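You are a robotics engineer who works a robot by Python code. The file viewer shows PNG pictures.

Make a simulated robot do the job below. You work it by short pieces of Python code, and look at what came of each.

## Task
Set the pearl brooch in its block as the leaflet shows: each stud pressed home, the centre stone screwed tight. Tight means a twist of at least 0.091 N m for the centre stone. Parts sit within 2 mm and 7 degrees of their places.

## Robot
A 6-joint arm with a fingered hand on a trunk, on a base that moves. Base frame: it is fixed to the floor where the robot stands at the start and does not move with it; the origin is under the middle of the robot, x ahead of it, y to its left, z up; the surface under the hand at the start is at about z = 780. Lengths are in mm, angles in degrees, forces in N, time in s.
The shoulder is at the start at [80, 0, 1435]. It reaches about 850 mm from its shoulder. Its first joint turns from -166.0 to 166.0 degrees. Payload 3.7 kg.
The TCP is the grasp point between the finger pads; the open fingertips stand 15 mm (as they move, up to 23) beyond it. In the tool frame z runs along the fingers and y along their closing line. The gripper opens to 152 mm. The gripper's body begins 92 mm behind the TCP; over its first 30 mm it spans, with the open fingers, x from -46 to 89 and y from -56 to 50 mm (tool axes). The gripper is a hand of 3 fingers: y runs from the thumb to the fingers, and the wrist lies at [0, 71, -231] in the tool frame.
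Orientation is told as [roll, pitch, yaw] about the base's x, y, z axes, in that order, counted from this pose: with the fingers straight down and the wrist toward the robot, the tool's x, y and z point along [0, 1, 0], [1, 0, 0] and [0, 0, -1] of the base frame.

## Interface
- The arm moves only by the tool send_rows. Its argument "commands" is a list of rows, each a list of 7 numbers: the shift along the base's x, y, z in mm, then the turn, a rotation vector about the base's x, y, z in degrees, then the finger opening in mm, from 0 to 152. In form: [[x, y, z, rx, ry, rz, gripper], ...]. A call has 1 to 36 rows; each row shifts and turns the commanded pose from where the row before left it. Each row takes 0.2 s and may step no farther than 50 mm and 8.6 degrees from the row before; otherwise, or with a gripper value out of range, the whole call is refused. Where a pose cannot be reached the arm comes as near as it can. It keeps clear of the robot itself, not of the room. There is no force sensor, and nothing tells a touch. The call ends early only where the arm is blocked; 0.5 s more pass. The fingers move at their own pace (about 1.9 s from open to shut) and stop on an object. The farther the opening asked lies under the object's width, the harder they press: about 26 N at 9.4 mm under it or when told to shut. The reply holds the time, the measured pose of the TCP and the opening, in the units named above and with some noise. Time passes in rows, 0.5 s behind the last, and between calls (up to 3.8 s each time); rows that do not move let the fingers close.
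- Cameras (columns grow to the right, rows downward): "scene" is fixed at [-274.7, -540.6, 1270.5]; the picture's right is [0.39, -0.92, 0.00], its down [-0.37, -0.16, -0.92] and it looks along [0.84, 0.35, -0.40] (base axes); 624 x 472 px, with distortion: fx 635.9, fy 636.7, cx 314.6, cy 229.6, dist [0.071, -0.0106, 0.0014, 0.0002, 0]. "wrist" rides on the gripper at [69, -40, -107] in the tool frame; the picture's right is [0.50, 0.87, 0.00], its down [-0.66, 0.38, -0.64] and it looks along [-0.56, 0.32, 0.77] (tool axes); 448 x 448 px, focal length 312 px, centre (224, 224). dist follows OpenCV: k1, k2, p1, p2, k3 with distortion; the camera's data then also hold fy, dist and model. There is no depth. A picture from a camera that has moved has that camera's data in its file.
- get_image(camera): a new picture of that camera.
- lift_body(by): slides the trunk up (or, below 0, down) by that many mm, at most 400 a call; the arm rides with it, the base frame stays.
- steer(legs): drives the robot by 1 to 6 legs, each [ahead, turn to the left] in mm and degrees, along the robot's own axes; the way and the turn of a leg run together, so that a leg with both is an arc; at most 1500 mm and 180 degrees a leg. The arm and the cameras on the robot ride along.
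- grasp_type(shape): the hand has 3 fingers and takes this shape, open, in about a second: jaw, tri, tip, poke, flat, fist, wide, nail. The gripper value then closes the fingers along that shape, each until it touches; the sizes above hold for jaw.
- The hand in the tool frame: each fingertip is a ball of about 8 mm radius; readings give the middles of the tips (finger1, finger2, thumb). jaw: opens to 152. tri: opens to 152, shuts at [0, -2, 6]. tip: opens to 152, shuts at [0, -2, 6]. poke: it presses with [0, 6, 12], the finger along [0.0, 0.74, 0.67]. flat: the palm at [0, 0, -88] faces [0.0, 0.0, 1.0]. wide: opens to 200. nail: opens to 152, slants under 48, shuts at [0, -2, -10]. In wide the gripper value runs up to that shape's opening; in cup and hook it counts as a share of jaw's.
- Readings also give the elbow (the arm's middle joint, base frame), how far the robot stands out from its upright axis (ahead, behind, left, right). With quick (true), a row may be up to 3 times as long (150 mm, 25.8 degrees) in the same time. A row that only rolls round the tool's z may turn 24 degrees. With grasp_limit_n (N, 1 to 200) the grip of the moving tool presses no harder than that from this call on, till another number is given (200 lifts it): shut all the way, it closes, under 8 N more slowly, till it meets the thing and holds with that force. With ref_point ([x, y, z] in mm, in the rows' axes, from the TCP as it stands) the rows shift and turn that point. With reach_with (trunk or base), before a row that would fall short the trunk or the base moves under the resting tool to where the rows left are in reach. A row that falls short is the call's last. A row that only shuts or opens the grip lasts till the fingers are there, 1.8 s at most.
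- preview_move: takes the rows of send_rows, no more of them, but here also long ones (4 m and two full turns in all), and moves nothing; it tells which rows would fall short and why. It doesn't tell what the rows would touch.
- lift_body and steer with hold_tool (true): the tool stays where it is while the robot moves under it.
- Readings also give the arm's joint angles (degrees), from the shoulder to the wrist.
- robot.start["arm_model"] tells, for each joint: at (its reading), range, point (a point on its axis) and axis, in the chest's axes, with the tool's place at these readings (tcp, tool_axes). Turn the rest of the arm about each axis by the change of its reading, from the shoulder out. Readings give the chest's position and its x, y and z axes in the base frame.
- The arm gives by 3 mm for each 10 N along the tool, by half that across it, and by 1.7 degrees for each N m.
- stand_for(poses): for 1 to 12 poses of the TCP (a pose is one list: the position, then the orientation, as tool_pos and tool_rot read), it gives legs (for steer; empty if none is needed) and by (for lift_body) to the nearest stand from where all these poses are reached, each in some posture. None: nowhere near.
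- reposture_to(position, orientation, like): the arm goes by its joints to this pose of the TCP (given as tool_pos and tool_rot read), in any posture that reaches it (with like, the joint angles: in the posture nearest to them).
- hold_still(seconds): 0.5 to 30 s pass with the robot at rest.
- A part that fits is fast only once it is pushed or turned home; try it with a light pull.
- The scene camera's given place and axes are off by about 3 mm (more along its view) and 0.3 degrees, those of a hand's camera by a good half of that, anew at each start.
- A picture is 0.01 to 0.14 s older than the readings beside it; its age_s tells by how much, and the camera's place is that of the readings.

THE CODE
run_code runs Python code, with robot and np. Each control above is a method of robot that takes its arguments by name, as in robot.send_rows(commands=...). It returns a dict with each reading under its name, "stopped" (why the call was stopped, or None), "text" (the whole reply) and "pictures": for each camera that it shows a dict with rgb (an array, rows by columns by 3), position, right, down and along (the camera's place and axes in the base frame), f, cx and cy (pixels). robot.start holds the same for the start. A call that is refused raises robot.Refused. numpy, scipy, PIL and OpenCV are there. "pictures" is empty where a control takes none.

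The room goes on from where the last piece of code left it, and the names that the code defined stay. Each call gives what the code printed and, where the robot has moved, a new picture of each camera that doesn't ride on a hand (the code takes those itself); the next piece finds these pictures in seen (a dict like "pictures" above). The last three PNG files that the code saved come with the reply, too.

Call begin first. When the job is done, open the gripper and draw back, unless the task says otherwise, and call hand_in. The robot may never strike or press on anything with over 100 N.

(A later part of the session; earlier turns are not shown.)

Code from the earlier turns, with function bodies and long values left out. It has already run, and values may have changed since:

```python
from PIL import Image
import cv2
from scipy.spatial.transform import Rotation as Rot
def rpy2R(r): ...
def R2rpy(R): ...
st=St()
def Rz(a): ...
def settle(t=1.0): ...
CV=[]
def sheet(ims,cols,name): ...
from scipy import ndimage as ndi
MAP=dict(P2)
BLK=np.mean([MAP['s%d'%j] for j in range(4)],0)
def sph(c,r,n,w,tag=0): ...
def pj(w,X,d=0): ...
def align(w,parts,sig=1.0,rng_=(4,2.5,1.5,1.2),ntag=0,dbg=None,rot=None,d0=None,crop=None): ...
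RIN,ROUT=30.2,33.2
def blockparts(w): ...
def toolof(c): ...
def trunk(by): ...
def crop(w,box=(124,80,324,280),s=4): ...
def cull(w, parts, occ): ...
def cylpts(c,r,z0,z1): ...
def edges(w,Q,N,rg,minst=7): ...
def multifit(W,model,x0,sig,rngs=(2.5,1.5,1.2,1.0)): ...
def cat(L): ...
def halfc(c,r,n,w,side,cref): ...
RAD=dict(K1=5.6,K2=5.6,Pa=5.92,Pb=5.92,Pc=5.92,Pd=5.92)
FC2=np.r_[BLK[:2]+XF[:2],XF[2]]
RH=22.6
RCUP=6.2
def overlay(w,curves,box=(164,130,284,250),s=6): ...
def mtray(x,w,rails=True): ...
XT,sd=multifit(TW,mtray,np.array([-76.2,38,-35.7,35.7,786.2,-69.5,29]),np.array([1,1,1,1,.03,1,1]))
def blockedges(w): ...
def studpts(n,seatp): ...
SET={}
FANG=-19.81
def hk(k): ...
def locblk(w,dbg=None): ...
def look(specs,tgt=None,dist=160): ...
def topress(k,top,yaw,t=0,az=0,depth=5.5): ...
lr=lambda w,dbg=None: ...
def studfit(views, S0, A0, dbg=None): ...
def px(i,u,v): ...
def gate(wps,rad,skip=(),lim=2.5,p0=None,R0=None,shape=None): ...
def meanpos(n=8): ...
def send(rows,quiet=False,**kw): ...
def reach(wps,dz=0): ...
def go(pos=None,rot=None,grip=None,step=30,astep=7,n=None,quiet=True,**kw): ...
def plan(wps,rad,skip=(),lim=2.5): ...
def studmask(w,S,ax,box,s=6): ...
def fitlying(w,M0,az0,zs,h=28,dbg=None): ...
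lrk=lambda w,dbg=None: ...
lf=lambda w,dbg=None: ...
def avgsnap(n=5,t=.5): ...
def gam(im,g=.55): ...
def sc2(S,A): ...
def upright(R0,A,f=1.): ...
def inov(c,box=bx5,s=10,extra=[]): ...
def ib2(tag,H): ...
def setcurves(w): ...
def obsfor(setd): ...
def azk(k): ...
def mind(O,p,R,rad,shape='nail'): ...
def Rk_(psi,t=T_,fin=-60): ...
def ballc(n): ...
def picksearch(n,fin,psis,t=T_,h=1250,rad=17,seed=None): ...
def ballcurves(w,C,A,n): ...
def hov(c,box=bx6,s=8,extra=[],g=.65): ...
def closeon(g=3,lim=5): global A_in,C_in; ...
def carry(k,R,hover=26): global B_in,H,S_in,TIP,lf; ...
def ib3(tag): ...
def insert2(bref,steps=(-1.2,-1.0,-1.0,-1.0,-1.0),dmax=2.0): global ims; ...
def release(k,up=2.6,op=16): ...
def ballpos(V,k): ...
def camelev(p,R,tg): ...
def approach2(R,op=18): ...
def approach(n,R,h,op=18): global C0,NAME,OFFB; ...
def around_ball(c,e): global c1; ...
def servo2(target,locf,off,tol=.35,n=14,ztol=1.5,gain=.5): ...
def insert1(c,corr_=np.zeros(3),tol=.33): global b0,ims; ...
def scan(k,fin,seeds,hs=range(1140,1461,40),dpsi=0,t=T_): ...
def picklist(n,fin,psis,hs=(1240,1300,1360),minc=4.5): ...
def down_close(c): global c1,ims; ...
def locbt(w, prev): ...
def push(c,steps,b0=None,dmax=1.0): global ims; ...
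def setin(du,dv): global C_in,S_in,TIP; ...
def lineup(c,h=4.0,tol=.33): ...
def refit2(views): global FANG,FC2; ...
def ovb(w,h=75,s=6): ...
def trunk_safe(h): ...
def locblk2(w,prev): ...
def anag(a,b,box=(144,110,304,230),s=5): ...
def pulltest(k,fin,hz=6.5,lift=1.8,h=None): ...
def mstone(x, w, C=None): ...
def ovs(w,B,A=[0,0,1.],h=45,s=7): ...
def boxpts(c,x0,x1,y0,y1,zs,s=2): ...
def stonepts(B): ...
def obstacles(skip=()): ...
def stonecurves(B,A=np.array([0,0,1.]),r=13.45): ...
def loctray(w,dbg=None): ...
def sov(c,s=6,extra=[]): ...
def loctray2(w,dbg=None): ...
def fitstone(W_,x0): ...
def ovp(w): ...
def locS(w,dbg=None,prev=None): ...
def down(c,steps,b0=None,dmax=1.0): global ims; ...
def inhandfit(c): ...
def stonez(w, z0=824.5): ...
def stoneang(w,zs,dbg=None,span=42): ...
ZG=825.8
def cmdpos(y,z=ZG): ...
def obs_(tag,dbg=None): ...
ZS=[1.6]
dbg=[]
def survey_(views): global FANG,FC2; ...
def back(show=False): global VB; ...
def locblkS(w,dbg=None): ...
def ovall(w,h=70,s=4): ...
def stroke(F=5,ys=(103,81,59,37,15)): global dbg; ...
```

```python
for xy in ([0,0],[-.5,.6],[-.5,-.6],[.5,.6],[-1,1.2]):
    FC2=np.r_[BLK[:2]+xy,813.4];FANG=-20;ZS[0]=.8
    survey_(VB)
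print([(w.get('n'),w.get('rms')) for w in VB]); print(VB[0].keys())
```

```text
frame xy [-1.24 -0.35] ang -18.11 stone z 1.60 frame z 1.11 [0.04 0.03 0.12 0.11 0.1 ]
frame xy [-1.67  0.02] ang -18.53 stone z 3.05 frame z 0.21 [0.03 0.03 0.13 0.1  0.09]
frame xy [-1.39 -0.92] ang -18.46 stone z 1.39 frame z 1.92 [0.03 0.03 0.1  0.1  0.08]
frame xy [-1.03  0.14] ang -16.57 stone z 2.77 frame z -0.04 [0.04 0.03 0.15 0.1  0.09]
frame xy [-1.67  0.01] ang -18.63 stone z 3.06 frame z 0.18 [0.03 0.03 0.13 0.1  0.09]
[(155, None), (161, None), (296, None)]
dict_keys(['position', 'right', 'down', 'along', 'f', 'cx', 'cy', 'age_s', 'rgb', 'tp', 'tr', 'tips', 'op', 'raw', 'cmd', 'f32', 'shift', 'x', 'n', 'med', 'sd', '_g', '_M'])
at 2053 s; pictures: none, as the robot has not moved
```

```python
FC2=np.r_[BLK[:2]+[-.5,.7],813.4];FANG=-20.3;ZS[0]=.8
ims=[]
for w in VB:
    print(w['shift'],w['x'],w['n'],w['med'],w['sd'])
    L=[mtray(XT,w)]+blockedges(w)+[p_[:2] for p_ in blockparts(w)];P,N=cat(L)
    ims.append(gam(overlay(w,[P]+[sph(hk(k)+[0,0,6.35],6.03,24,w)[0] for k in (1,3,5,7)],(0,0,448,448),2),.75))
sheet(ims,2,'a.png')
```

```text
[ 0.24 -0.48  0.28] [ 0.24 -0.48  0.28  0.    0.  ] 155 0.30853572460922285 [0.05 0.04 0.09]
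[-0.42  0.02 -0.28] [-0.42  0.02 -0.28  0.    0.  ] 161 0.19016587377031546 [0.05 0.03 0.07]
[0.03 0.74 0.74] [0.03 0.74 0.74 0.   0.  ] 296 0.17351176537854687 [0.03 0.04 0.05]
at 2053 s; pictures: a.png
```

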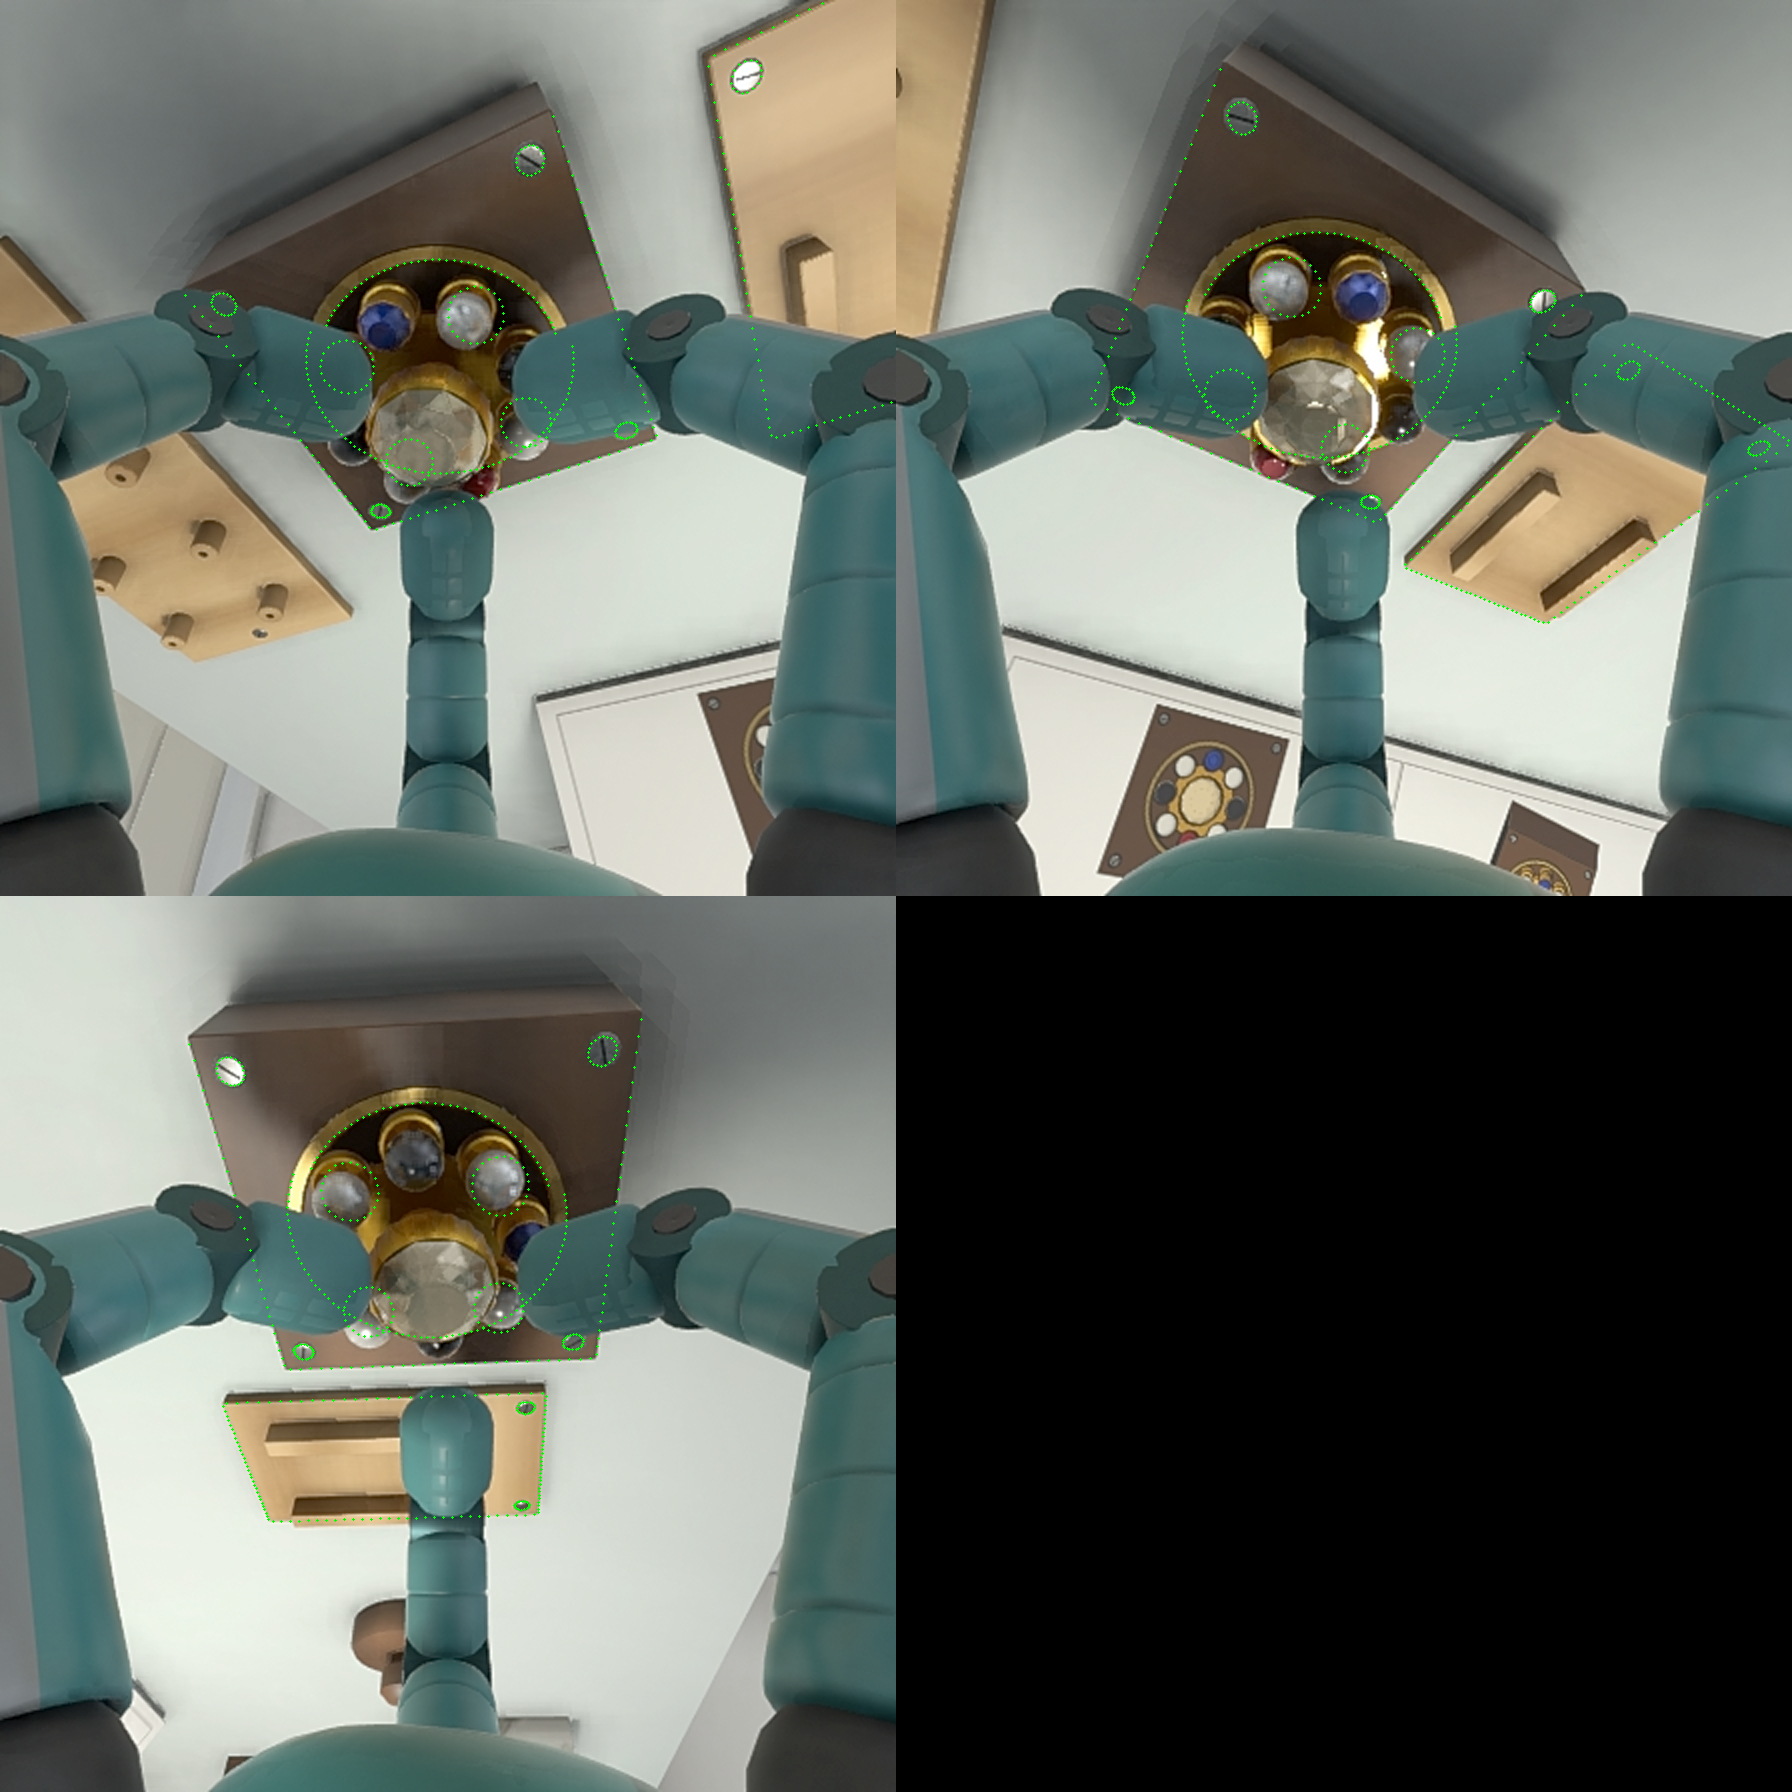

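```python
from scipy.spatial.transform import Rotation as Rot_
def fpose(x):
    R=Rot_.from_rotvec(np.radians([x[5],x[6],0])).as_matrix();O=np.r_[BLK[:2]+x[:2],813.4+x[4]];return O,R
def fmodel(x,w,ref=None):
    O,R=fpose(x)
    L=[sph(O+R@(22.59*Rz(x[2]+45*k)[:,0]+[0,0,6.35]),6.03,24,w)[:2] for k in (1,3,5,7)]
    P,N=mstone(np.r_[BLK[:2],822.6+x[3]+1.5,822.6+x[3]+10,13.5],w,np.r_[BLK[:2],824])[:2]
    L.append((O+(P-np.r_[BLK[:2],813.4])@R.T,N))
    return L
def survey6(views,starts=None,show=True):
    out=[]
    for x0 in (starts or [np.array([-.3,y,-20,ZS[0],z,t,0]) for y,z,t in ((0,0,0),(1,.5,-2),(1.5,1,-4),(.5,1,-4))]):
        x0=np.array(x0,float);O,R=fpose(x0);occ=O+(stonepts(np.r_[BLK[:2],822.6+x0[3]])-np.r_[BLK[:2],813.4])@R.T
        keep={}
        for w in views:
            M=np.zeros((448,448),np.uint8);cv2.fillConvexPoly(M,cv2.convexHull(np.round(pj(w,occ)).astype(np.int32)),1);M=ndi.binary_dilation(M,iterations=3)
            P=cat(fmodel(x0,w))[0];ii=np.clip(np.round(pj(w,P)).astype(int),0,447);k=~M[ii[:,1],ii[:,0]];k[96:]=True;keep[id(w)]=k
        def m(x,w):
            P,N=cat(fmodel(x,w));k=keep[id(w)];return P[k],N[k]
        x,sd=multifit(views,m,x0,np.array([1.5,1.5,3,1.5,1,3,3]),rngs=(5,4,3,2,1.5,1.2))
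        cost=0
        for w in views:
            E,nn,wt=edges(w,*m(x,w),1.2);e=((pj(w,m(x,w)[0])-E)*nn).sum(1);cost+=(wt*np.exp(-.5*(e/.4)**2)).sum()
        out.append((cost,x,sd))
    out.sort(key=lambda o:-o[0])
    for c,x,sd in out[:4 if show else 1]: print('score %.0f xy'%c,x[:2],'ang %.2f stone z %.2f frame z %.2f tilt'%tuple(x[2:5]),x[5:])
    return out[0][1]
def ov6(w,x,h=70,s=4):
    u,v=np.clip(pj(w,np.r_[BLK[:2],824][None])[0].astype(int),h,448-h);return gam(overlay(w,[l[0] for l in fmodel(x,w)],(u-h,v-h,u+h,v+h),s),.75)
X6=survey6(VB)
sheet([ov6(w,X6) for w in VB],3,'a.png')
```

```text
score 214 xy [-0.09 -1.02] ang -17.15 stone z 0.82 frame z 3.71 tilt [-2.44 -6.59]
score 211 xy [-0.09 -1.03] ang -17.14 stone z 0.83 frame z 3.72 tilt [-2.47 -6.59]
score 210 xy [-0.09 -1.02] ang -17.13 stone z 0.82 frame z 3.72 tilt [-2.46 -6.61]
score 209 xy [-0.1  -1.02] ang -17.13 stone z 0.83 frame z 3.72 tilt [-2.44 -6.61]
at 2053 s; pictures: a.png
```

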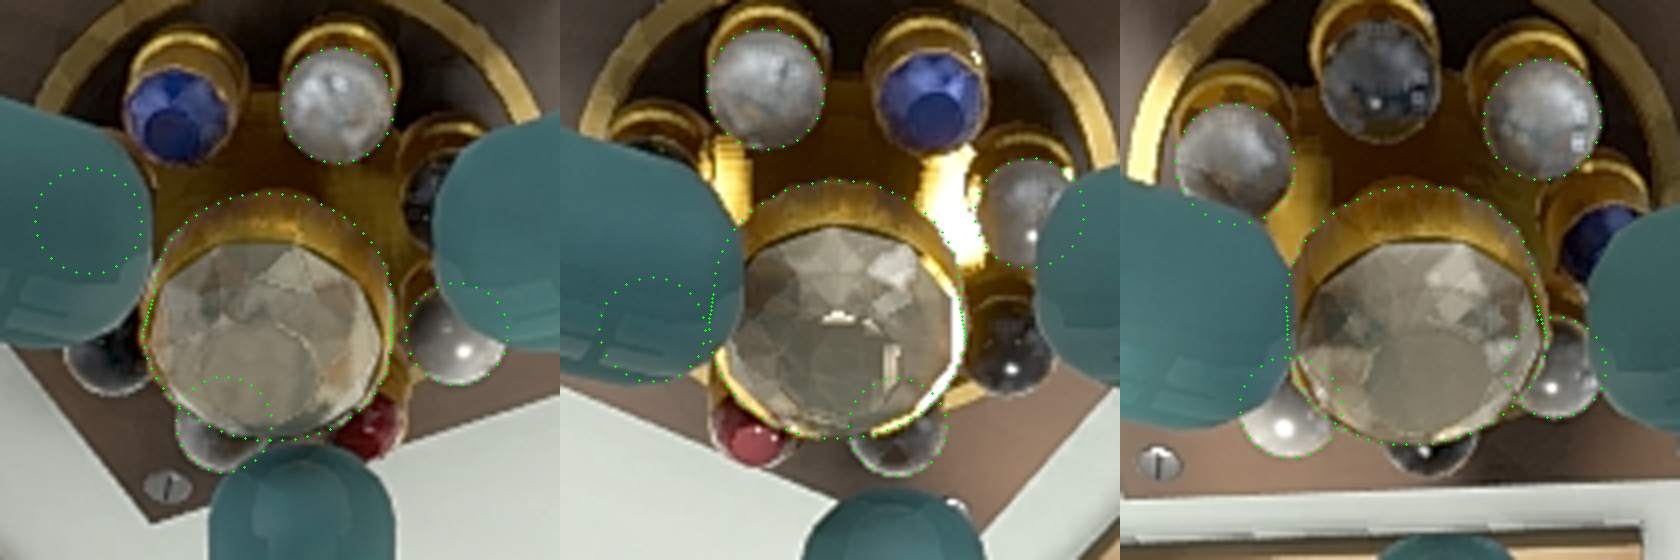

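```python
trunk(25)
names=[k for k,v in globals().items() if callable(v) and getattr(v,'__module__',None)==go.__module__]
print(names)
w=avgsnap(4); Image.fromarray(gam(crop(w,(104,104,344,344),4),.75)).save('a.png')
print(st.pos,st.last['text'])
```

```text
['save', 'rpy2R', 'R2rpy', 'camK', 'camR', 'ray', 'onz', 'proj', 'tri', 'sc', 'mkrows', 'show', 'send', 'go', 'prev', 'wrist', 'scene', 'rod', 'fk', 'ik', 'allik', 'yawrange', 'chk', 'Rz', 'tilt', 'sync', 'leafpose', 'rect', 'settle', 'snap', 'viewpose', 'px', 'sheet', 'top', 't2w', 'findscrew', 'findring', 'corr', 'f', 'snapc', 'lowz', 'virt', 'fitball', 'lz', 'l3', 'cmdcam', 'uncorr', 'bundle', 'loc', 'cr', 'tealmask', 'circ', 'sph', 'pj', 'align', 'hole', 'frameparts', 'blockparts', 'notag', 'toolof', 'locblock', 'rep', 'rec', 'gray', 'ecc', 'vis', 'pr', 'trunk', 'servo', 'locframe', 'fr', 'crop', 'inhand_frame', 'cull', 'cylpts', 'locblock_f', 'fb', 'survey', 'edges', 'multifit', 'cat', 'halfc', 'mframe', 'rackballs', 'rpos', 'line', 'mrack', 'locrack', 'U', 'rk', 'overlay', 'gemcurves', 'inh', 'profile', 'around', 'radial', 'dimg', 'trial', 'A2', 'rk2', 'seg', 'handsd', 'rackclear', 'grid', 'studcurves', 'incurves', 'slip', 'rectedges', 'mtray', 'railparts', 'blockedges', 'locstation', 'bestik', 'trunk_to', 'relocate', 'gemcentroid', 'toolray', 'toolonz', 'locst2', 'stc', 'locst3', 's3', 'shift_in', 'handsd_nail', 'mrack2', 'ins', 'trial2', 'mstud', 'A3', 'fib', 'studpts', 'tubepts', 'obstacles', 'clear', 'seatin', 'hk', 'locb', 'lf', 'ib', 'refit', 'locblk', 'look', 'topress', 'lr', 'studfit', 'gate', 'meanpos', '_send0', 'plan', 'reach', '_go0', 'studmask', 'fitlying', 'lrk', 'avgsnap', 'gam', 'sc2', 'upright', 'inov', 'ib2', 'setcurves', 'ovb', 'obsfor', 'azk', 'mind', 'Rk_', 'ballc', 'picksearch', 'ballcurves',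 'hov', 'approach', 'closeon', 'carry', 'ib3', 'insert1', 'insert2', 'release', 'ballpos', 'camelev', 'approach2', 'around_ball', 'servo2', 'scan', 'picklist', 'down_close', 'locbt', 'push', 'setin', 'lineup', 'refit2', 'trunk_safe', 'locblk2', 'anag', 'pulltest', 'mstone', 'stonecurves', 'ovs', 'boxpts', 'stonepts', '_obs0', 'loctray', 'sov', 'loctray2', 'fitstone', 'ovp', 'locS', 'down', 'inhandfit', 'stonez', 'stoneang', 'cmdpos', 'obs_', 'survey_', 'back', 'locblkS', 'ovall', 'stroke', 'fpose', 'fmodel', 'survey6', 'ov6']
[ 426.11 -287.87  863.7 ] time_s: 2054.2
tool_pos: [424.5, -281.6, 861.2]
tool_rot: [0.0, 0.3, 127.2]
opening: 33.6
shape: nail
fingertips: [[20.7, 12.1, -10.1], [-22.4, 13.0, -10.1], [0.2, -26.9, -10.4]]
joint angles: [36.7, 13.0, 0.0, 85.6, -12.0, -59.9, -161.5]
elbow: [170.3, -65.6, 1088.8]
trunk travel left (down, up): [-773.0, 67.0]
robot x, y, heading: [1.0, -0.7, -0.0]
stands out: [480.0, 268.0, 304.0, 384.0]
chest position: [0.5, 0.4, 1411.7]
chest axes: [[1.0, 0.0, 0.0], [0.0, 1.0, 0.0001], [0.0, -0.0001, 1.0]]
at 2054 s; pictures: scene, a.png
```

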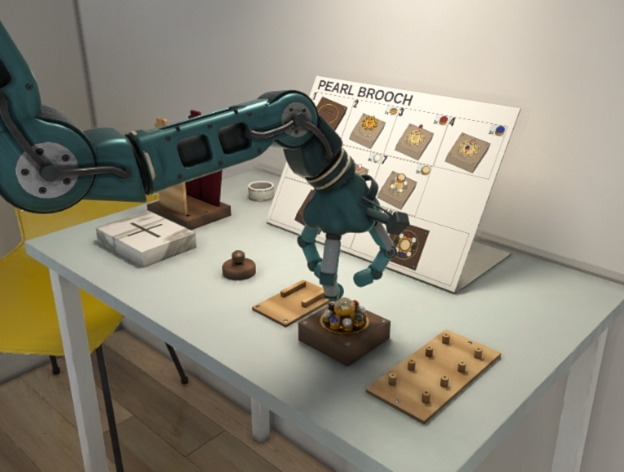

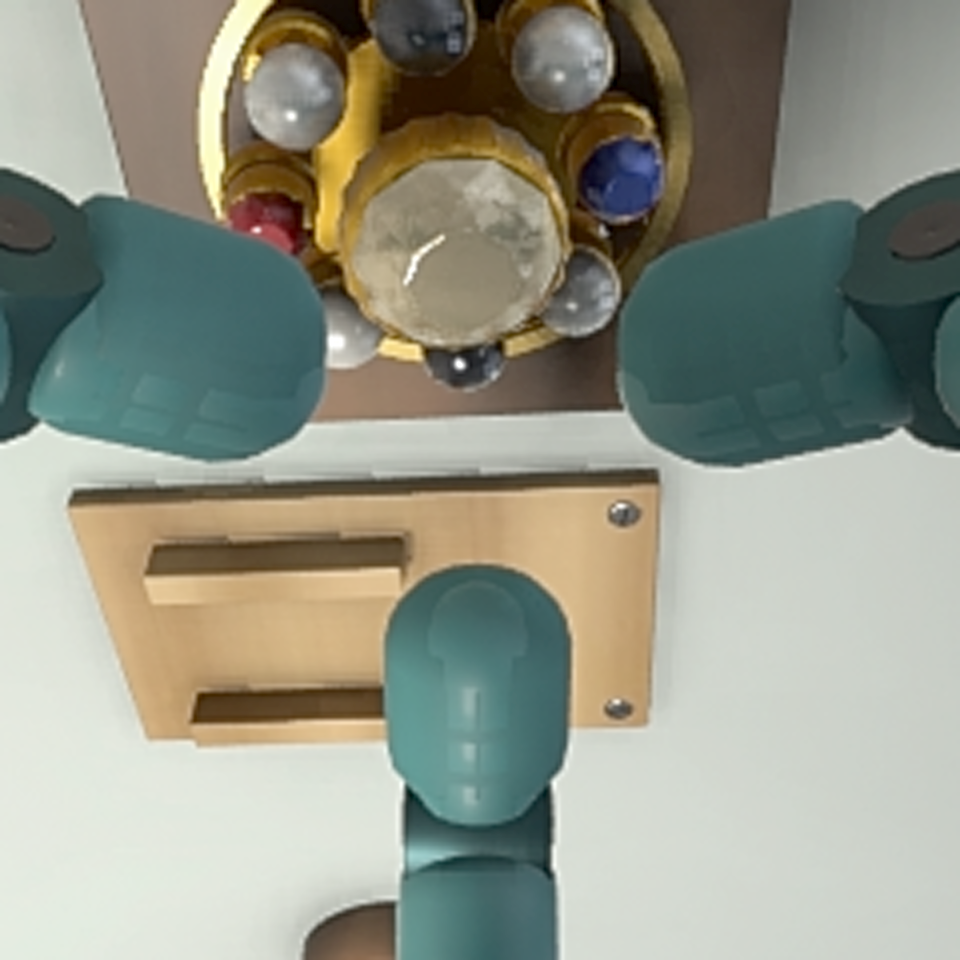

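```python
def ispic(v): return isinstance(v,dict) and 'rgb' in v and 'position' in v
PIC={}
for k,v in list(globals().items()):
    if k in('PIC',): continue
    if ispic(v): PIC[k]=v
    elif isinstance(v,(list,tuple)) and len(v) and ispic(v[0]):
        for i,q in enumerate(v):
            if ispic(q): PIC['%s[%d]'%(k,i)]=q
    elif isinstance(v,dict):
        for i,q in v.items():
            if ispic(q): PIC['%s[%s]'%(k,i)]=q
print(len(PIC),list(PIC)[:90])
import os; print(os.listdir('.')[:100])
```

```text
111 ['seen[scene]', 'w', 'W0', 'WL0', 'LW[0]', 'LW[1]', 'LW[2]', 'V[0]', 'V[1]', 'CV[0]', 'CV[1]', 'CV[2]', 'CV[3]', 'CV[4]', 'CV[5]', 'CV[6]', 'CV[7]', 'CV[8]', 'CV[9]', 'CS[0]', 'CS[1]', 'CS[2]', 'CS[3]', 'CS[4]', 'CS[5]', 'CS[6]', 'CS[7]', 'CS[8]', 'CS[9]', 'c', 'FV[0]', 'FV[1]', 'FV[2]', 'w2', 'RV[0]', 'RV[1]', 'RV[2]', 'RV[3]', 'w3', 'CC[0]', 'CC[1]', 'CC[2]', 'CC[3]', 'CC[4]', 'CC[5]', 'CC[6]', 'CC[7]', 'CC[8]', 'CC[9]', 'ALLV[0]', 'ALLV[1]', 'ALLV[2]', 'ALLV[3]', 'ALLV[4]', 'ALLV[5]', 'ALLV[6]', 'ALLV[7]', 'ALLV[8]', 'ALLV[9]', 'ALLV[10]', 'ALLV[11]', 'ALLV[12]', 'ALLV[13]', 'ALLV[14]', 'ALLV[15]', 'ALLV[16]', 'ALLV[17]', 'wc', 'SV[0]', 'SV[1]', 'c0', 'Wg', 'ss[0]', 'ss[1]', 'ss[2]', 'ss[3]', 'BV[0]', 'BV[1]', 'BV[2]', 'RW[0]', 'RW[1]', 'RW[2]', 'RW[3]', 'c1', 'c2', 'Wr', 'DV[0]', 'DV[1]', 'Wrail', 'Wh']
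['now.json', '.link', '.new', 'a.png', '.mark', 'c.png', 'w.png', '.shown', 's2.png', 's1.png', 'printed.txt', 'pics', 'b.png']
at 2054 s; pictures: none, as the robot has not moved
```

```python
def at(w,P,mm=50,S=420):
    d=np.linalg.norm(np.array(P)-w['position']);h=int(mm*w['f']/d);u,v=pj(w,np.array(P,float)[None])[0].astype(int)
    im=cv2.copyMakeBorder(np.asarray(w['rgb']).astype(np.uint8),300,300,300,300,cv2.BORDER_CONSTANT)
    if not(-50<u<500 and -50<v<500): return np.zeros((S,S,3),np.uint8)
    return gam(cv2.resize(im[v+300-h:v+300+h,u+300-h:u+300+h],(S,S),interpolation=cv2.INTER_CUBIC),.65)
ims=[at(w,np.r_[BLK[:2],808]) for w in CV]
sheet(ims,4,'a.png')
print(MAP.keys(),RIN,ROUT,RH,RCUP)
print({k:np.round(v,1) for k,v in MAP.items()})
```

```text
dict_keys(['s0', 's1', 's2', 's3', 's4', 'h0', 'h1', 'h2', 'h3', 'h4', 'h5', 'h6', 'h7', 'h8', 'K1', 'Pa', 'Pb', 'Pc', 'Pd', 'K2']) 30.2 33.2 22.6 6.2
{'s0': array([ 475.2, -263.5,  808.4]), 's1': array([ 449.5, -334.8,  808.3]), 's2': array([ 378. , -309.2,  808.3]), 's3': array([ 403.8, -237.7,  808.4]), 's4': array([ 426.6, -286.3,  809.8]), 'h0': array([ 525.1, -182.5,  800.6]), 'h1': array([ 525.6, -199.9,  801.2]), 'h2': array([ 514.3, -212.7,  800.5]), 'h3': array([ 496.6, -213.5,  800.6]), 'h4': array([ 484.3, -201.6,  800.4]), 'h5': array([ 483.1, -184.4,  800.5]), 'h6': array([ 494.8, -171.6,  800.5]), 'h7': array([ 512.3, -170.7,  800.5]), 'h8': array([ 505. , -191.8,  814. ]), 'K1': array([ 464.4, -418.2,  804.3]), 'Pa': array([ 448.1, -463.4,  804.3]), 'Pb': array([ 427. , -404.6,  803.9]), 'Pc': array([ 372.6, -436.3,  804.6]), 'Pd': array([ 351.4, -377.3,  804.2]), 'K2': array([ 335.3, -422.6,  804.3])}
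at 2054 s; pictures: a.png
```

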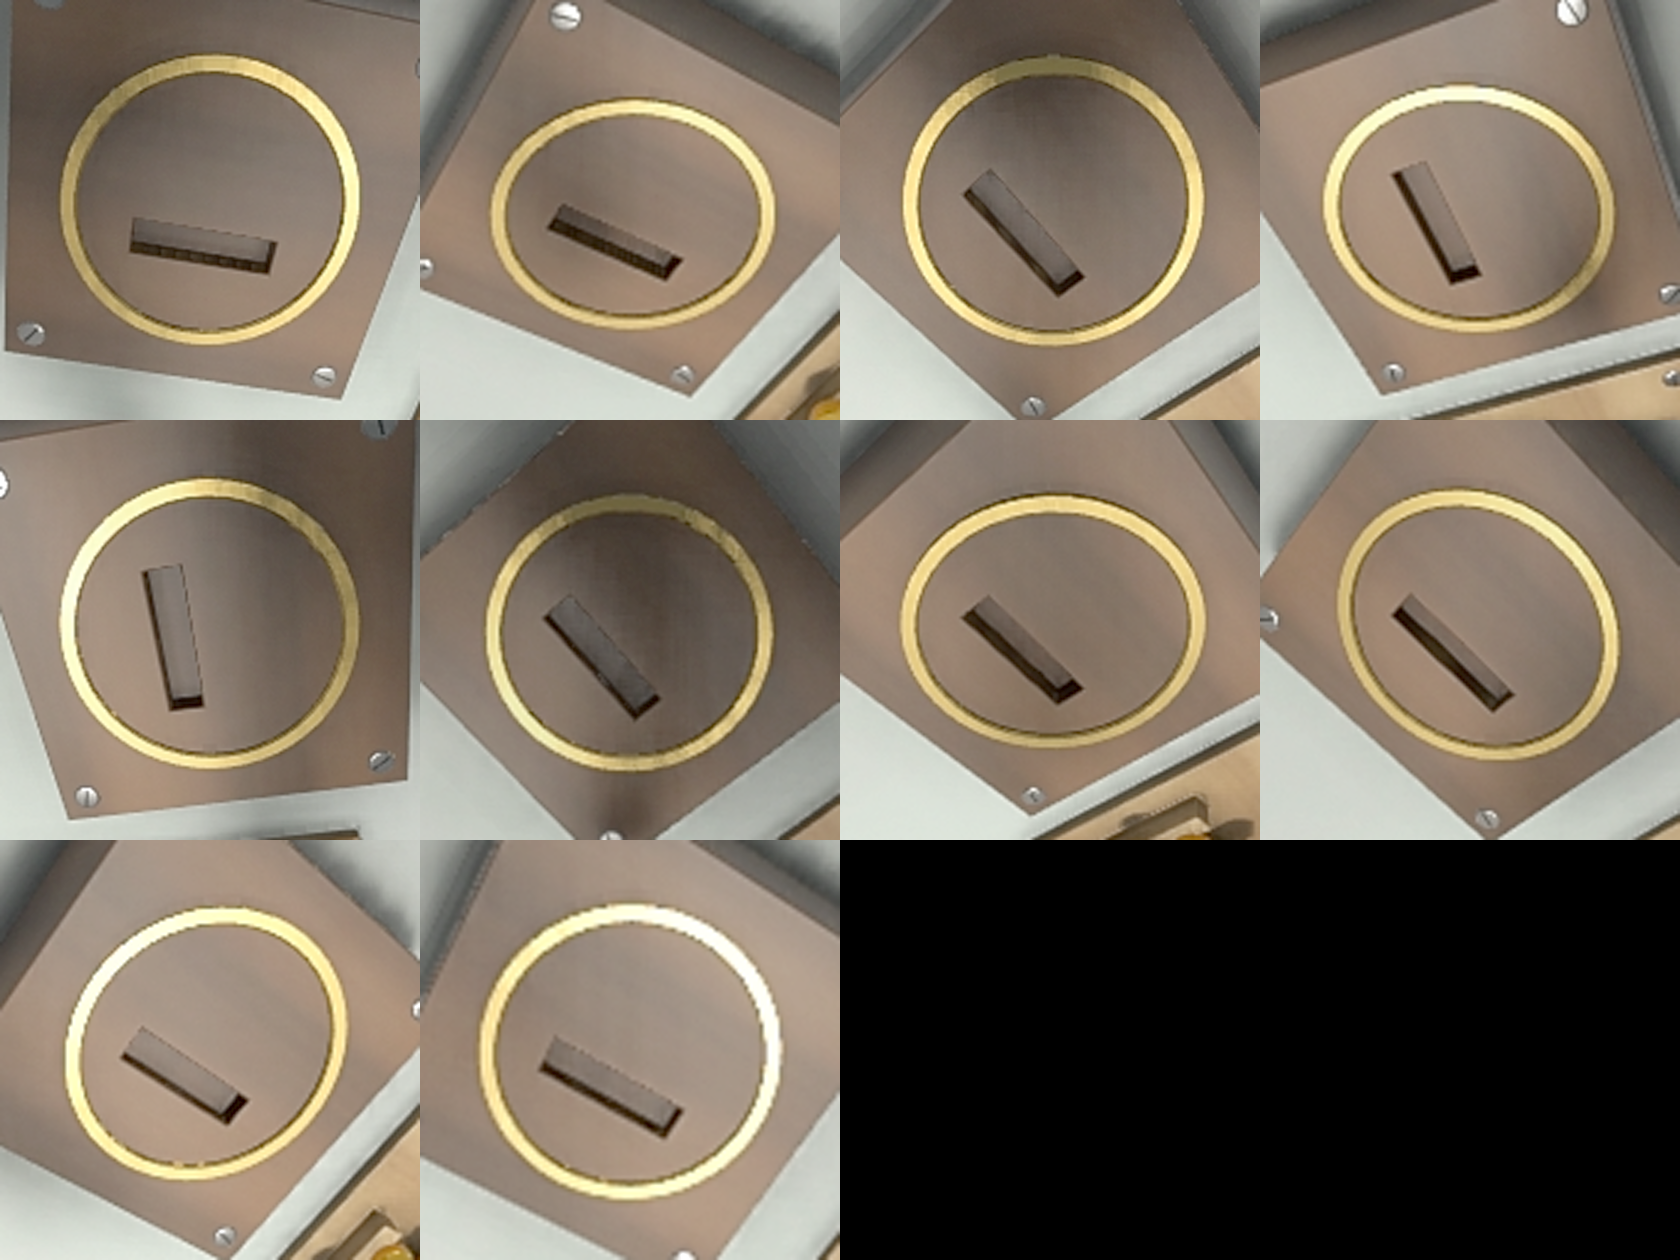

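```python
for w in VB:
    p,R=toolof(w);print('true',p-np.r_[BLK[:2],ZG],'cmd',w['cmd'][0]-np.r_[BLK[:2],ZG],'read',w['tp']-np.r_[BLK[:2],ZG],R2rpy(R),w['op'])
    T=np.array([p+R@t for t in w['tips']]);print('   tips r from axis',np.linalg.norm(T[:,:2]-BLK[:2]-[-.4,.7],axis=1),'z',T[:,2],'az',np.degrees(np.arctan2(T[:,1]-BLK[1],T[:,0]-BLK[0])))
    print(w['tips'].tolist())
sheet(dbg,3,'a.png')
```

```text
true [-3.47  6.29 10.54] cmd [-1.86  0.46 12.9 ] read [-3.01  7.   10.8 ] [-0.27  0.36 15.33] 33.6
   tips r from axis [28.98 19.87 27.97] z [846.27 846.46 846.9 ] az [  84.64  -38.16 -179.43]
[[20.7, 12.1, -10.1], [-22.4, 13.0, -10.1], [0.2, -25.8, -10.4]]
true [-1.86  5.79 10.6 ] cmd [-1.18 -0.55 12.9 ] read [-1.81  5.9  10.1 ] [-0.17  0.75 70.29] 33.6
   tips r from axis [29.   25.99 22.71] z [846.28 846.39 847.15] az [ 125.38   24.18 -119.9 ]
[[20.7, 12.1, -10.1], [-22.4, 13.0, -10.1], [0.2, -26.9, -10.4]]
true [-2.76  5.86 11.4 ] cmd [-0.5  -1.57 12.9 ] read [-2.01  6.   10.5 ] [  0.01   0.3  127.26] 33.6
   tips r from axis [26.29 30.08 21.34] z [847.24 847.23 847.74] az [173.56  76.48 -49.51]
[[20.7, 12.1, -10.1], [-22.4, 13.0, -10.1], [0.2, -26.9, -10.4]]
at 2054 s; pictures: a.png
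```

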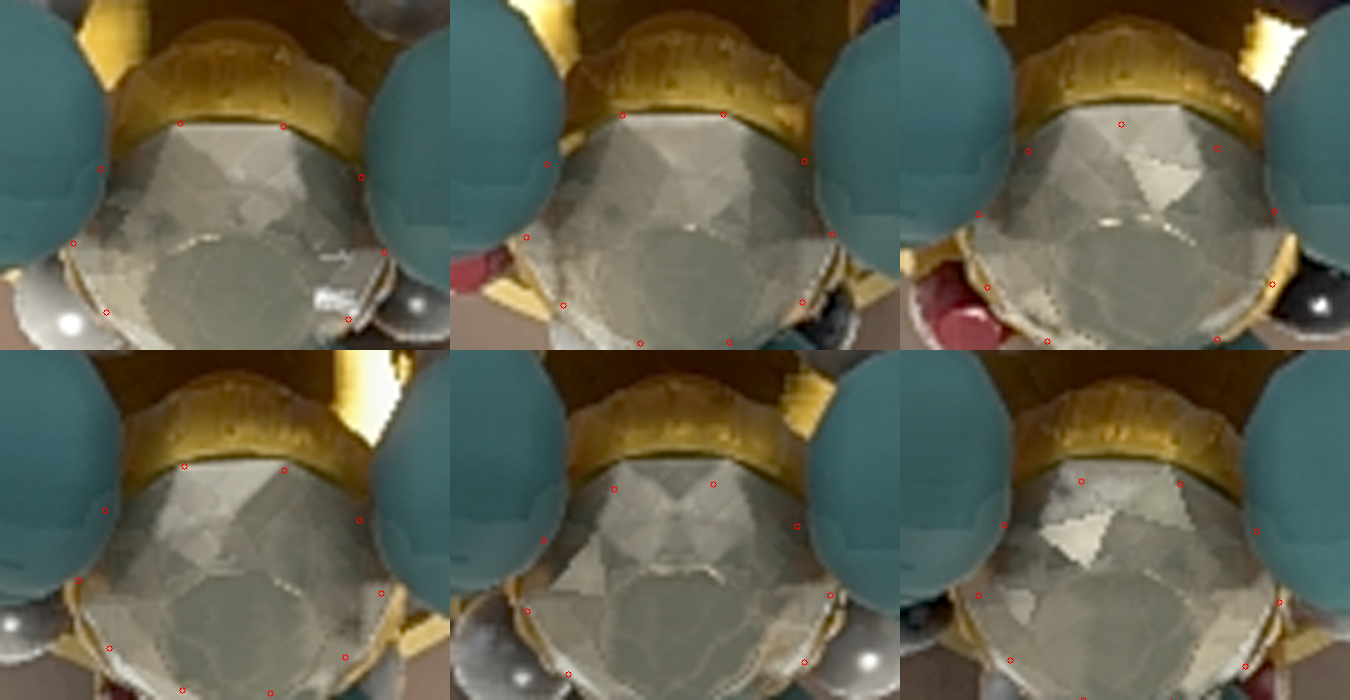

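```python
w=locblkS(avgsnap(4));p,R=toolof(w);print(p,st.pos,w['tp'],w['shift'],w['n'])
X6=survey6(VB+[w],[X6])
```

```text
[ 423.84 -280.49  862.16] [ 426.11 -287.87  863.7 ] [ 424.5 -281.6  861.2] [-0.27 -0.72 -0.65] 270
score 307 xy [-0.1  -1.04] ang -17.16 stone z 0.80 frame z 3.68 tilt [-2.41 -6.42]
at 2055 s; pictures: scene
```

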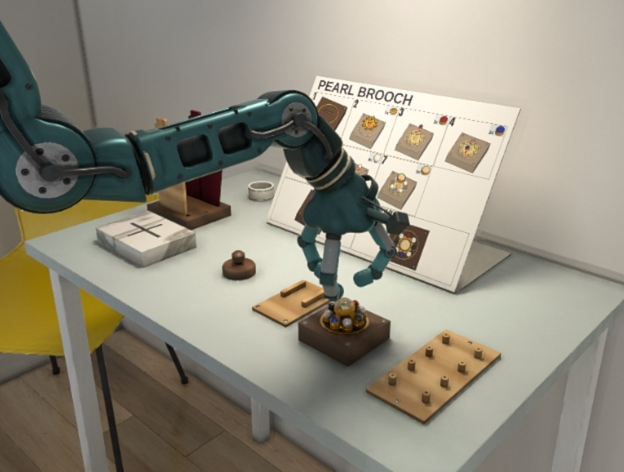

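```python
st.pos=p.copy()
O,RF=fpose(X6);G=O+RF@[0,0,12.4];print(G)
FC2=np.r_[O[:2],813.4];FANG=X6[2]
Rg=RF@rpy2R([0,0,70])
go(G+[0,0,26],Rg,astep=6)
go(G+[0,0,16])
c,e=servo2(G+[0,0,16],locblkS,np.zeros(3),tol=.5,ztol=1.)
p,R=toolof(c);print(p-G,Rot.from_matrix(R@Rg.T).as_rotvec(degrees=True),st.last['joint angles'],st.last['chest position'])
X6b=survey6(VB+[w,c],[X6])
sheet([ov6(c,X6b,90)],1,'a.png')
```

```text
[ 425.12 -286.82  829.39]
servo2 [[0.2, 0.6, 0.1], [0.1, 0.6, 0.1], [-0.4, -0.7, 0.1], [0.5, -0.2, 0.3], [0.5, -0.2, 0.3], [-0.5, -0.5, -0.8], [0.4, -0.0, -0.5]]
[-0.41  0.01 16.5 ] [-0.45 -0.03  0.51] [31.4, 18.0, 0.0, 74.3, -39.0, -78.8, -96.2] [0.5, 0.4, 1411.7]
score 386 xy [-0.09 -1.05] ang -17.20 stone z 0.83 frame z 3.68 tilt [-2.45 -6.54]
at 2066 s; pictures: scene, a.png
```

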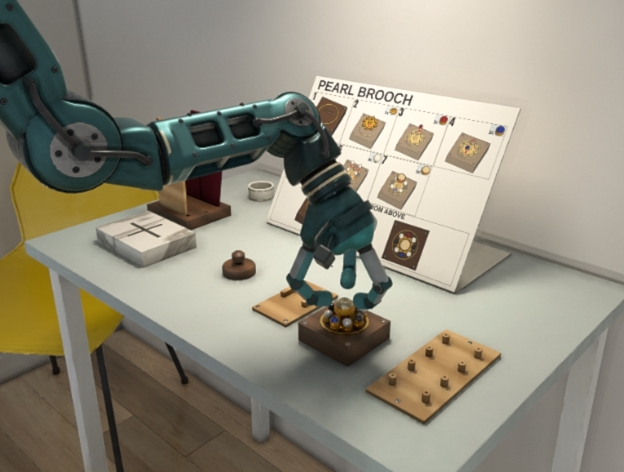

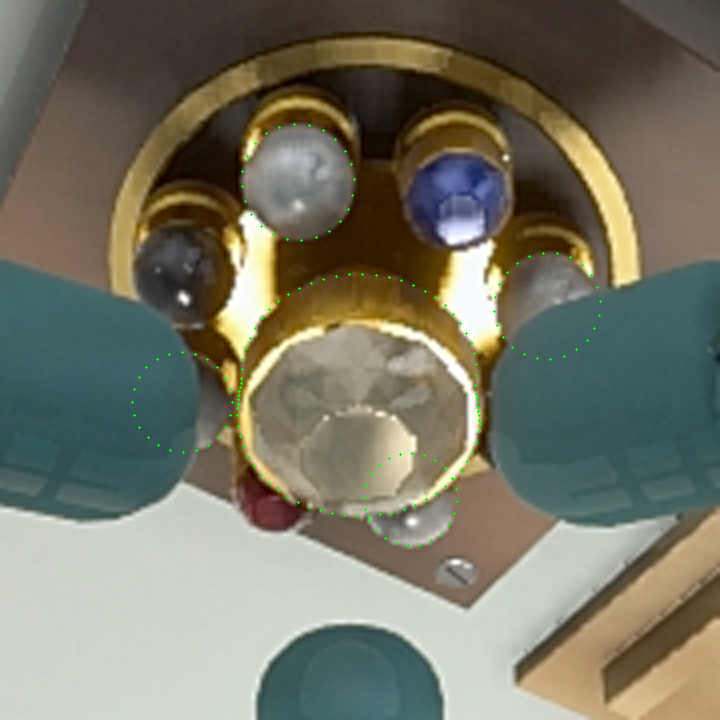

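```python
def where(tag='',x0=None,show=False):
    global X6
    c=locblkS(avgsnap(3));p,R=toolof(c)
    x0=(X6 if x0 is None else x0).copy();x=fit1(c,x0)
    print(tag,'hand',np.round(p-np.r_[BLK[:2],ZG],1),np.round(R2rpy(R),1),'op',c['op'],'| frame xy',x[:2],'ang %.1f z %.2f tilt'%(x[2],x[4]),x[5:],c['n'])
    X6=x;return c,p,R
def fit1(w,x0,sig=(1.5,1.5,3,.03,1.5,3,3)):
    O,R=fpose(x0);occ=O+(stonepts(np.r_[BLK[:2],822.6+x0[3]])-np.r_[BLK[:2],813.4])@R.T
    M=np.zeros((448,448),np.uint8);cv2.fillConvexPoly(M,cv2.convexHull(np.round(pj(w,occ)).astype(np.int32)),1);M=ndi.binary_dilation(M,iterations=3)
    P=cat(fmodel(x0,w))[0];ii=np.clip(np.round(pj(w,P)).astype(int),0,447);k=~M[ii[:,1],ii[:,0]];k[96:]=True
    def m(x,w):
        P,N=cat(fmodel(x,w));return P[k],N[k]
    return multifit([w],m,x0,np.array(sig),rngs=(6,5,4,3,2,1.5,1.2))[0]
X6=X6b.copy();ims=[]
trunk(-16.5)
c,p,R=where('down');ims.append(ov6(c,X6,80));print(p-G)
assert np.linalg.norm(p-G)<2
go(grip=14,n=6,grasp_limit_n=5);settle(.6)
c,p,R=where('shut');ims.append(ov6(c,X6,80));print(p-G,c['tips'])
sheet(ims,2,'a.png')
```

```text
down hand [-1.6 -0.7  3.4] [-6.9  0.5 70.4] op 33.6 | frame xy [ 0.63 -1.48] ang -18.6 z 3.96 tilt [-3.34 -9.31] 146
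[-0.16 -0.21 -0.2 ]
shut hand [-1.4 -0.2  3.9] [-7.   0.5 70.6] op 23.8 | frame xy [-0.25 -1.44] ang -15.9 z 3.87 tilt [-2.39 -9.94] 145
[0.07 0.27 0.36] [[ 17.6  10.1 -10.7]
 [-15.7   9.7 -10. ]
 [ -0.4 -20.2 -10.9]]
at 2071 s; pictures: scene, a.png
```

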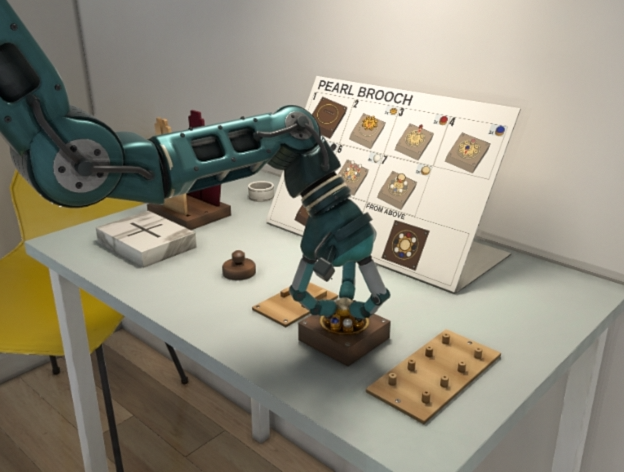

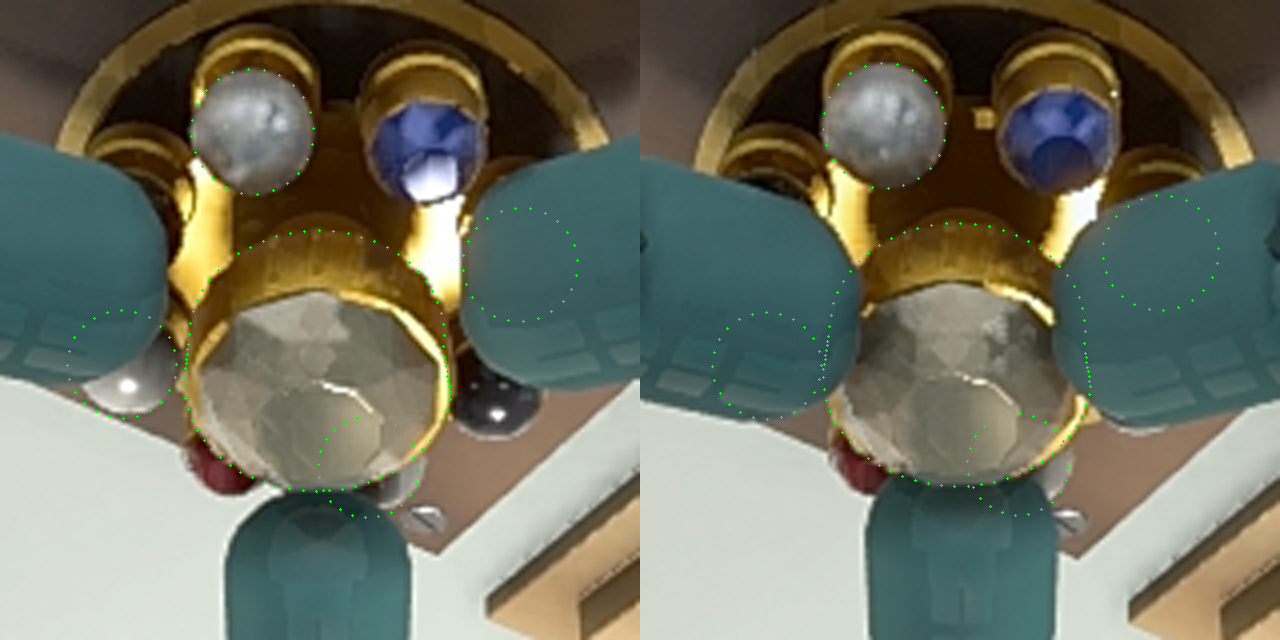

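```python
Cshut=c
print(RAD,SET)
def fmodel2(x,w,x0=None):
    # returns list of (P,N); visibility is judged at x0
    O,R=fpose(x);L=[];z=np.array([0,0,1.]);loc=lambda P:O+(P-np.r_[BLK[:2],813.4])@R.T
    for k in range(8):
        h=np.r_[BLK[:2],813.4]+22.59*Rz(x[2]+45*k)[:,0];hr=np.r_[BLK[:2],813.4]+22.59*Rz(-20+45*k)[:,0]
        if k%2: L.append(sph(loc(h+[0,0,6.35]),6.03,28,w)[:2])
        elif k in (2,6): L.append(sph(loc(h+[0,0,RAD[SET[k]]+.45]),RAD[SET[k]],28,w)[:2])
        else:
            P,N=halfc(h+[0,0,7.9],5.7,20,w,1,hr);L.append((loc(P),N))
    P,N=mstone(np.r_[BLK[:2],822.6+x[3]+1.5,822.6+x[3]+10,13.5],w,np.r_[BLK[:2],824])[:2];L.append((loc(P),N))
    return L
def vismask(x0,w):
    O,R=fpose(x0);occ=O+(stonepts(np.r_[BLK[:2],822.6+x0[3]])-np.r_[BLK[:2],813.4])@R.T
    M=np.zeros((448,448),np.uint8);cv2.fillConvexPoly(M,cv2.convexHull(np.round(pj(w,occ)).astype(np.int32)),1);M=ndi.binary_dilation(M,iterations=3)
    L=fmodel2(x0,w);P=cat(L)[0];ii=np.clip(np.round(pj(w,P)).astype(int),0,447);k=~M[ii[:,1],ii[:,0]];k[-len(L[-1][0]):]=True;return k
def fitN(views,x0,sig=(1.5,1.5,3,.03,1.5,2,2),rngs=(5,4,3,2,1.5,1.2),sd_=False):
    keep={id(w):vismask(x0,w) for w in views}
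    def m(x,w):
        P,N=cat(fmodel2(x,w));k=keep[id(w)];return P[k],N[k]
    x,sd=multifit(views,m,x0,np.array(sig),rngs=rngs);return (x,sd) if sd_ else x
fit1=lambda w,x0,**k:fitN([w],x0,**k)
def ov6(w,x,h=70,s=4):
    u,v=np.clip(pj(w,np.r_[BLK[:2],824][None])[0].astype(int),h,448-h);return gam(overlay(w,[cat(fmodel2(x,w))[0][vismask(x,w)]],(u-h,v-h,u+h,v+h),s),.75)
np.set_printoptions(precision=2,suppress=True)
print(fitN(VB+[w],X6b,sig=(1.5,1.5,3,1,1.5,2,2)))
for v in VB+[w]: print(fit1(v,X6b))
X6=fit1(Cshut,X6b);print('shut',X6)
sheet([ov6(VB[1],X6b,80),ov6(Cshut,X6,80)],2,'a.png')
```

```text
{'K1': 5.92, 'K2': 5.92, 'Pa': 5.92, 'Pb': 5.92, 'Pc': 5.92, 'Pd': 5.92} {0: 'red', 4: 'blue', 6: 'K2', 2: 'K1', 5: 'Pc', 3: 'Pa', 7: 'Pd', 1: 'Pb'}
[ -0.14  -1.08 -17.22   0.75   3.7   -2.65  -6.26]
[ -0.52  -0.73 -17.3    0.82   4.25  -2.49  -6.07]
[ -0.32  -0.99 -17.18   0.83   4.15  -2.34  -6.47]
[ -0.2   -1.15 -16.99   0.82   3.83  -2.4   -6.08]
[ -0.21  -1.21 -17.26   0.83   3.95  -2.47  -5.98]
shut [ -1.01  -1.23 -15.07   0.84   3.88  -1.78  -7.74]
at 2071 s; pictures: a.png
```

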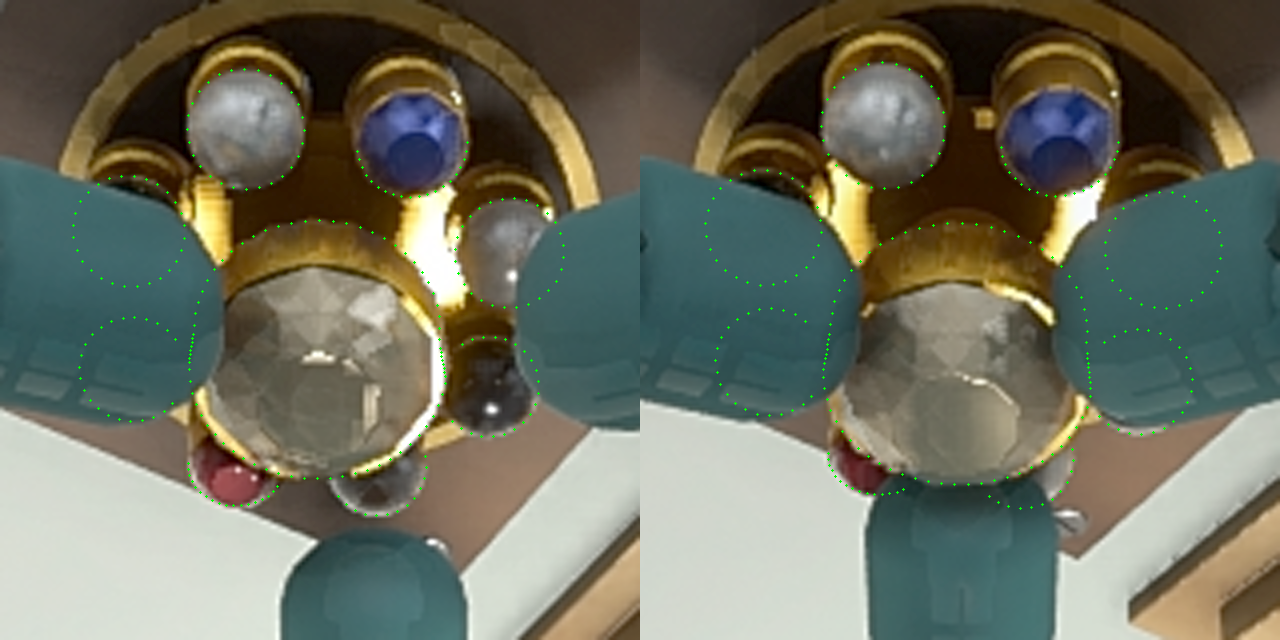

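```python
def inhand_of(c,x):
    p,R=toolof(c);O,RF=fpose(x);RF=RF@Rz(x[2]);return R.T@(O-p),R.T@RF
def predict(c,IH,zs):
    p,R=toolof(c);O=p+R@IH[0];RF=R@IH[1];a=RF[:,2];ax=np.cross([0,0,1.],a);rv=ax/max(np.linalg.norm(ax),1e-9)*np.arcsin(np.linalg.norm(ax))
    M=Rot.from_rotvec(-rv).as_matrix()@RF
    return np.r_[O[:2]-BLK[:2],np.degrees(np.arctan2(M[1,0],M[0,0])),zs,O[2]-813.4,np.degrees(rv[:2])]
def whereH(tag=''):
    global X6,IH
    c=locblkS(avgsnap(3));p,R=toolof(c);x0=predict(c,IH,X6[3]);x=fit1(c,x0,sig=(1,1,3,.03,.8,1.5,1.5))
    print(tag,'hand',np.round(p-np.r_[BLK[:2],ZG],1),np.round(R2rpy(R),1),'op',c['op'],'| frame xy',x[:2],'ang %.1f z %.2f tilt'%(x[2],x[4]),x[5:],'| slip',x-x0,c['n'])
    X6=x;IH=inhand_of(c,x);ims.append(ov6(c,x,80));return c,p,R
IH=inhand_of(Cshut,X6);ims=[]
trunk(3);c,p,R=whereH('lift')
sheet(ims,2,'a.png')
```

```text
lift hand [-1.3 -0.   6.3] [-7.1  0.6 70.5] op 23.3 | frame xy [-0.95 -1.26] ang -15.1 z 4.02 tilt [-1.96 -7.93] | slip [-0.05 -0.24 -0.01  0.   -2.19 -0.02 -0.13] 151
at 2072 s; pictures: scene, a.png
```

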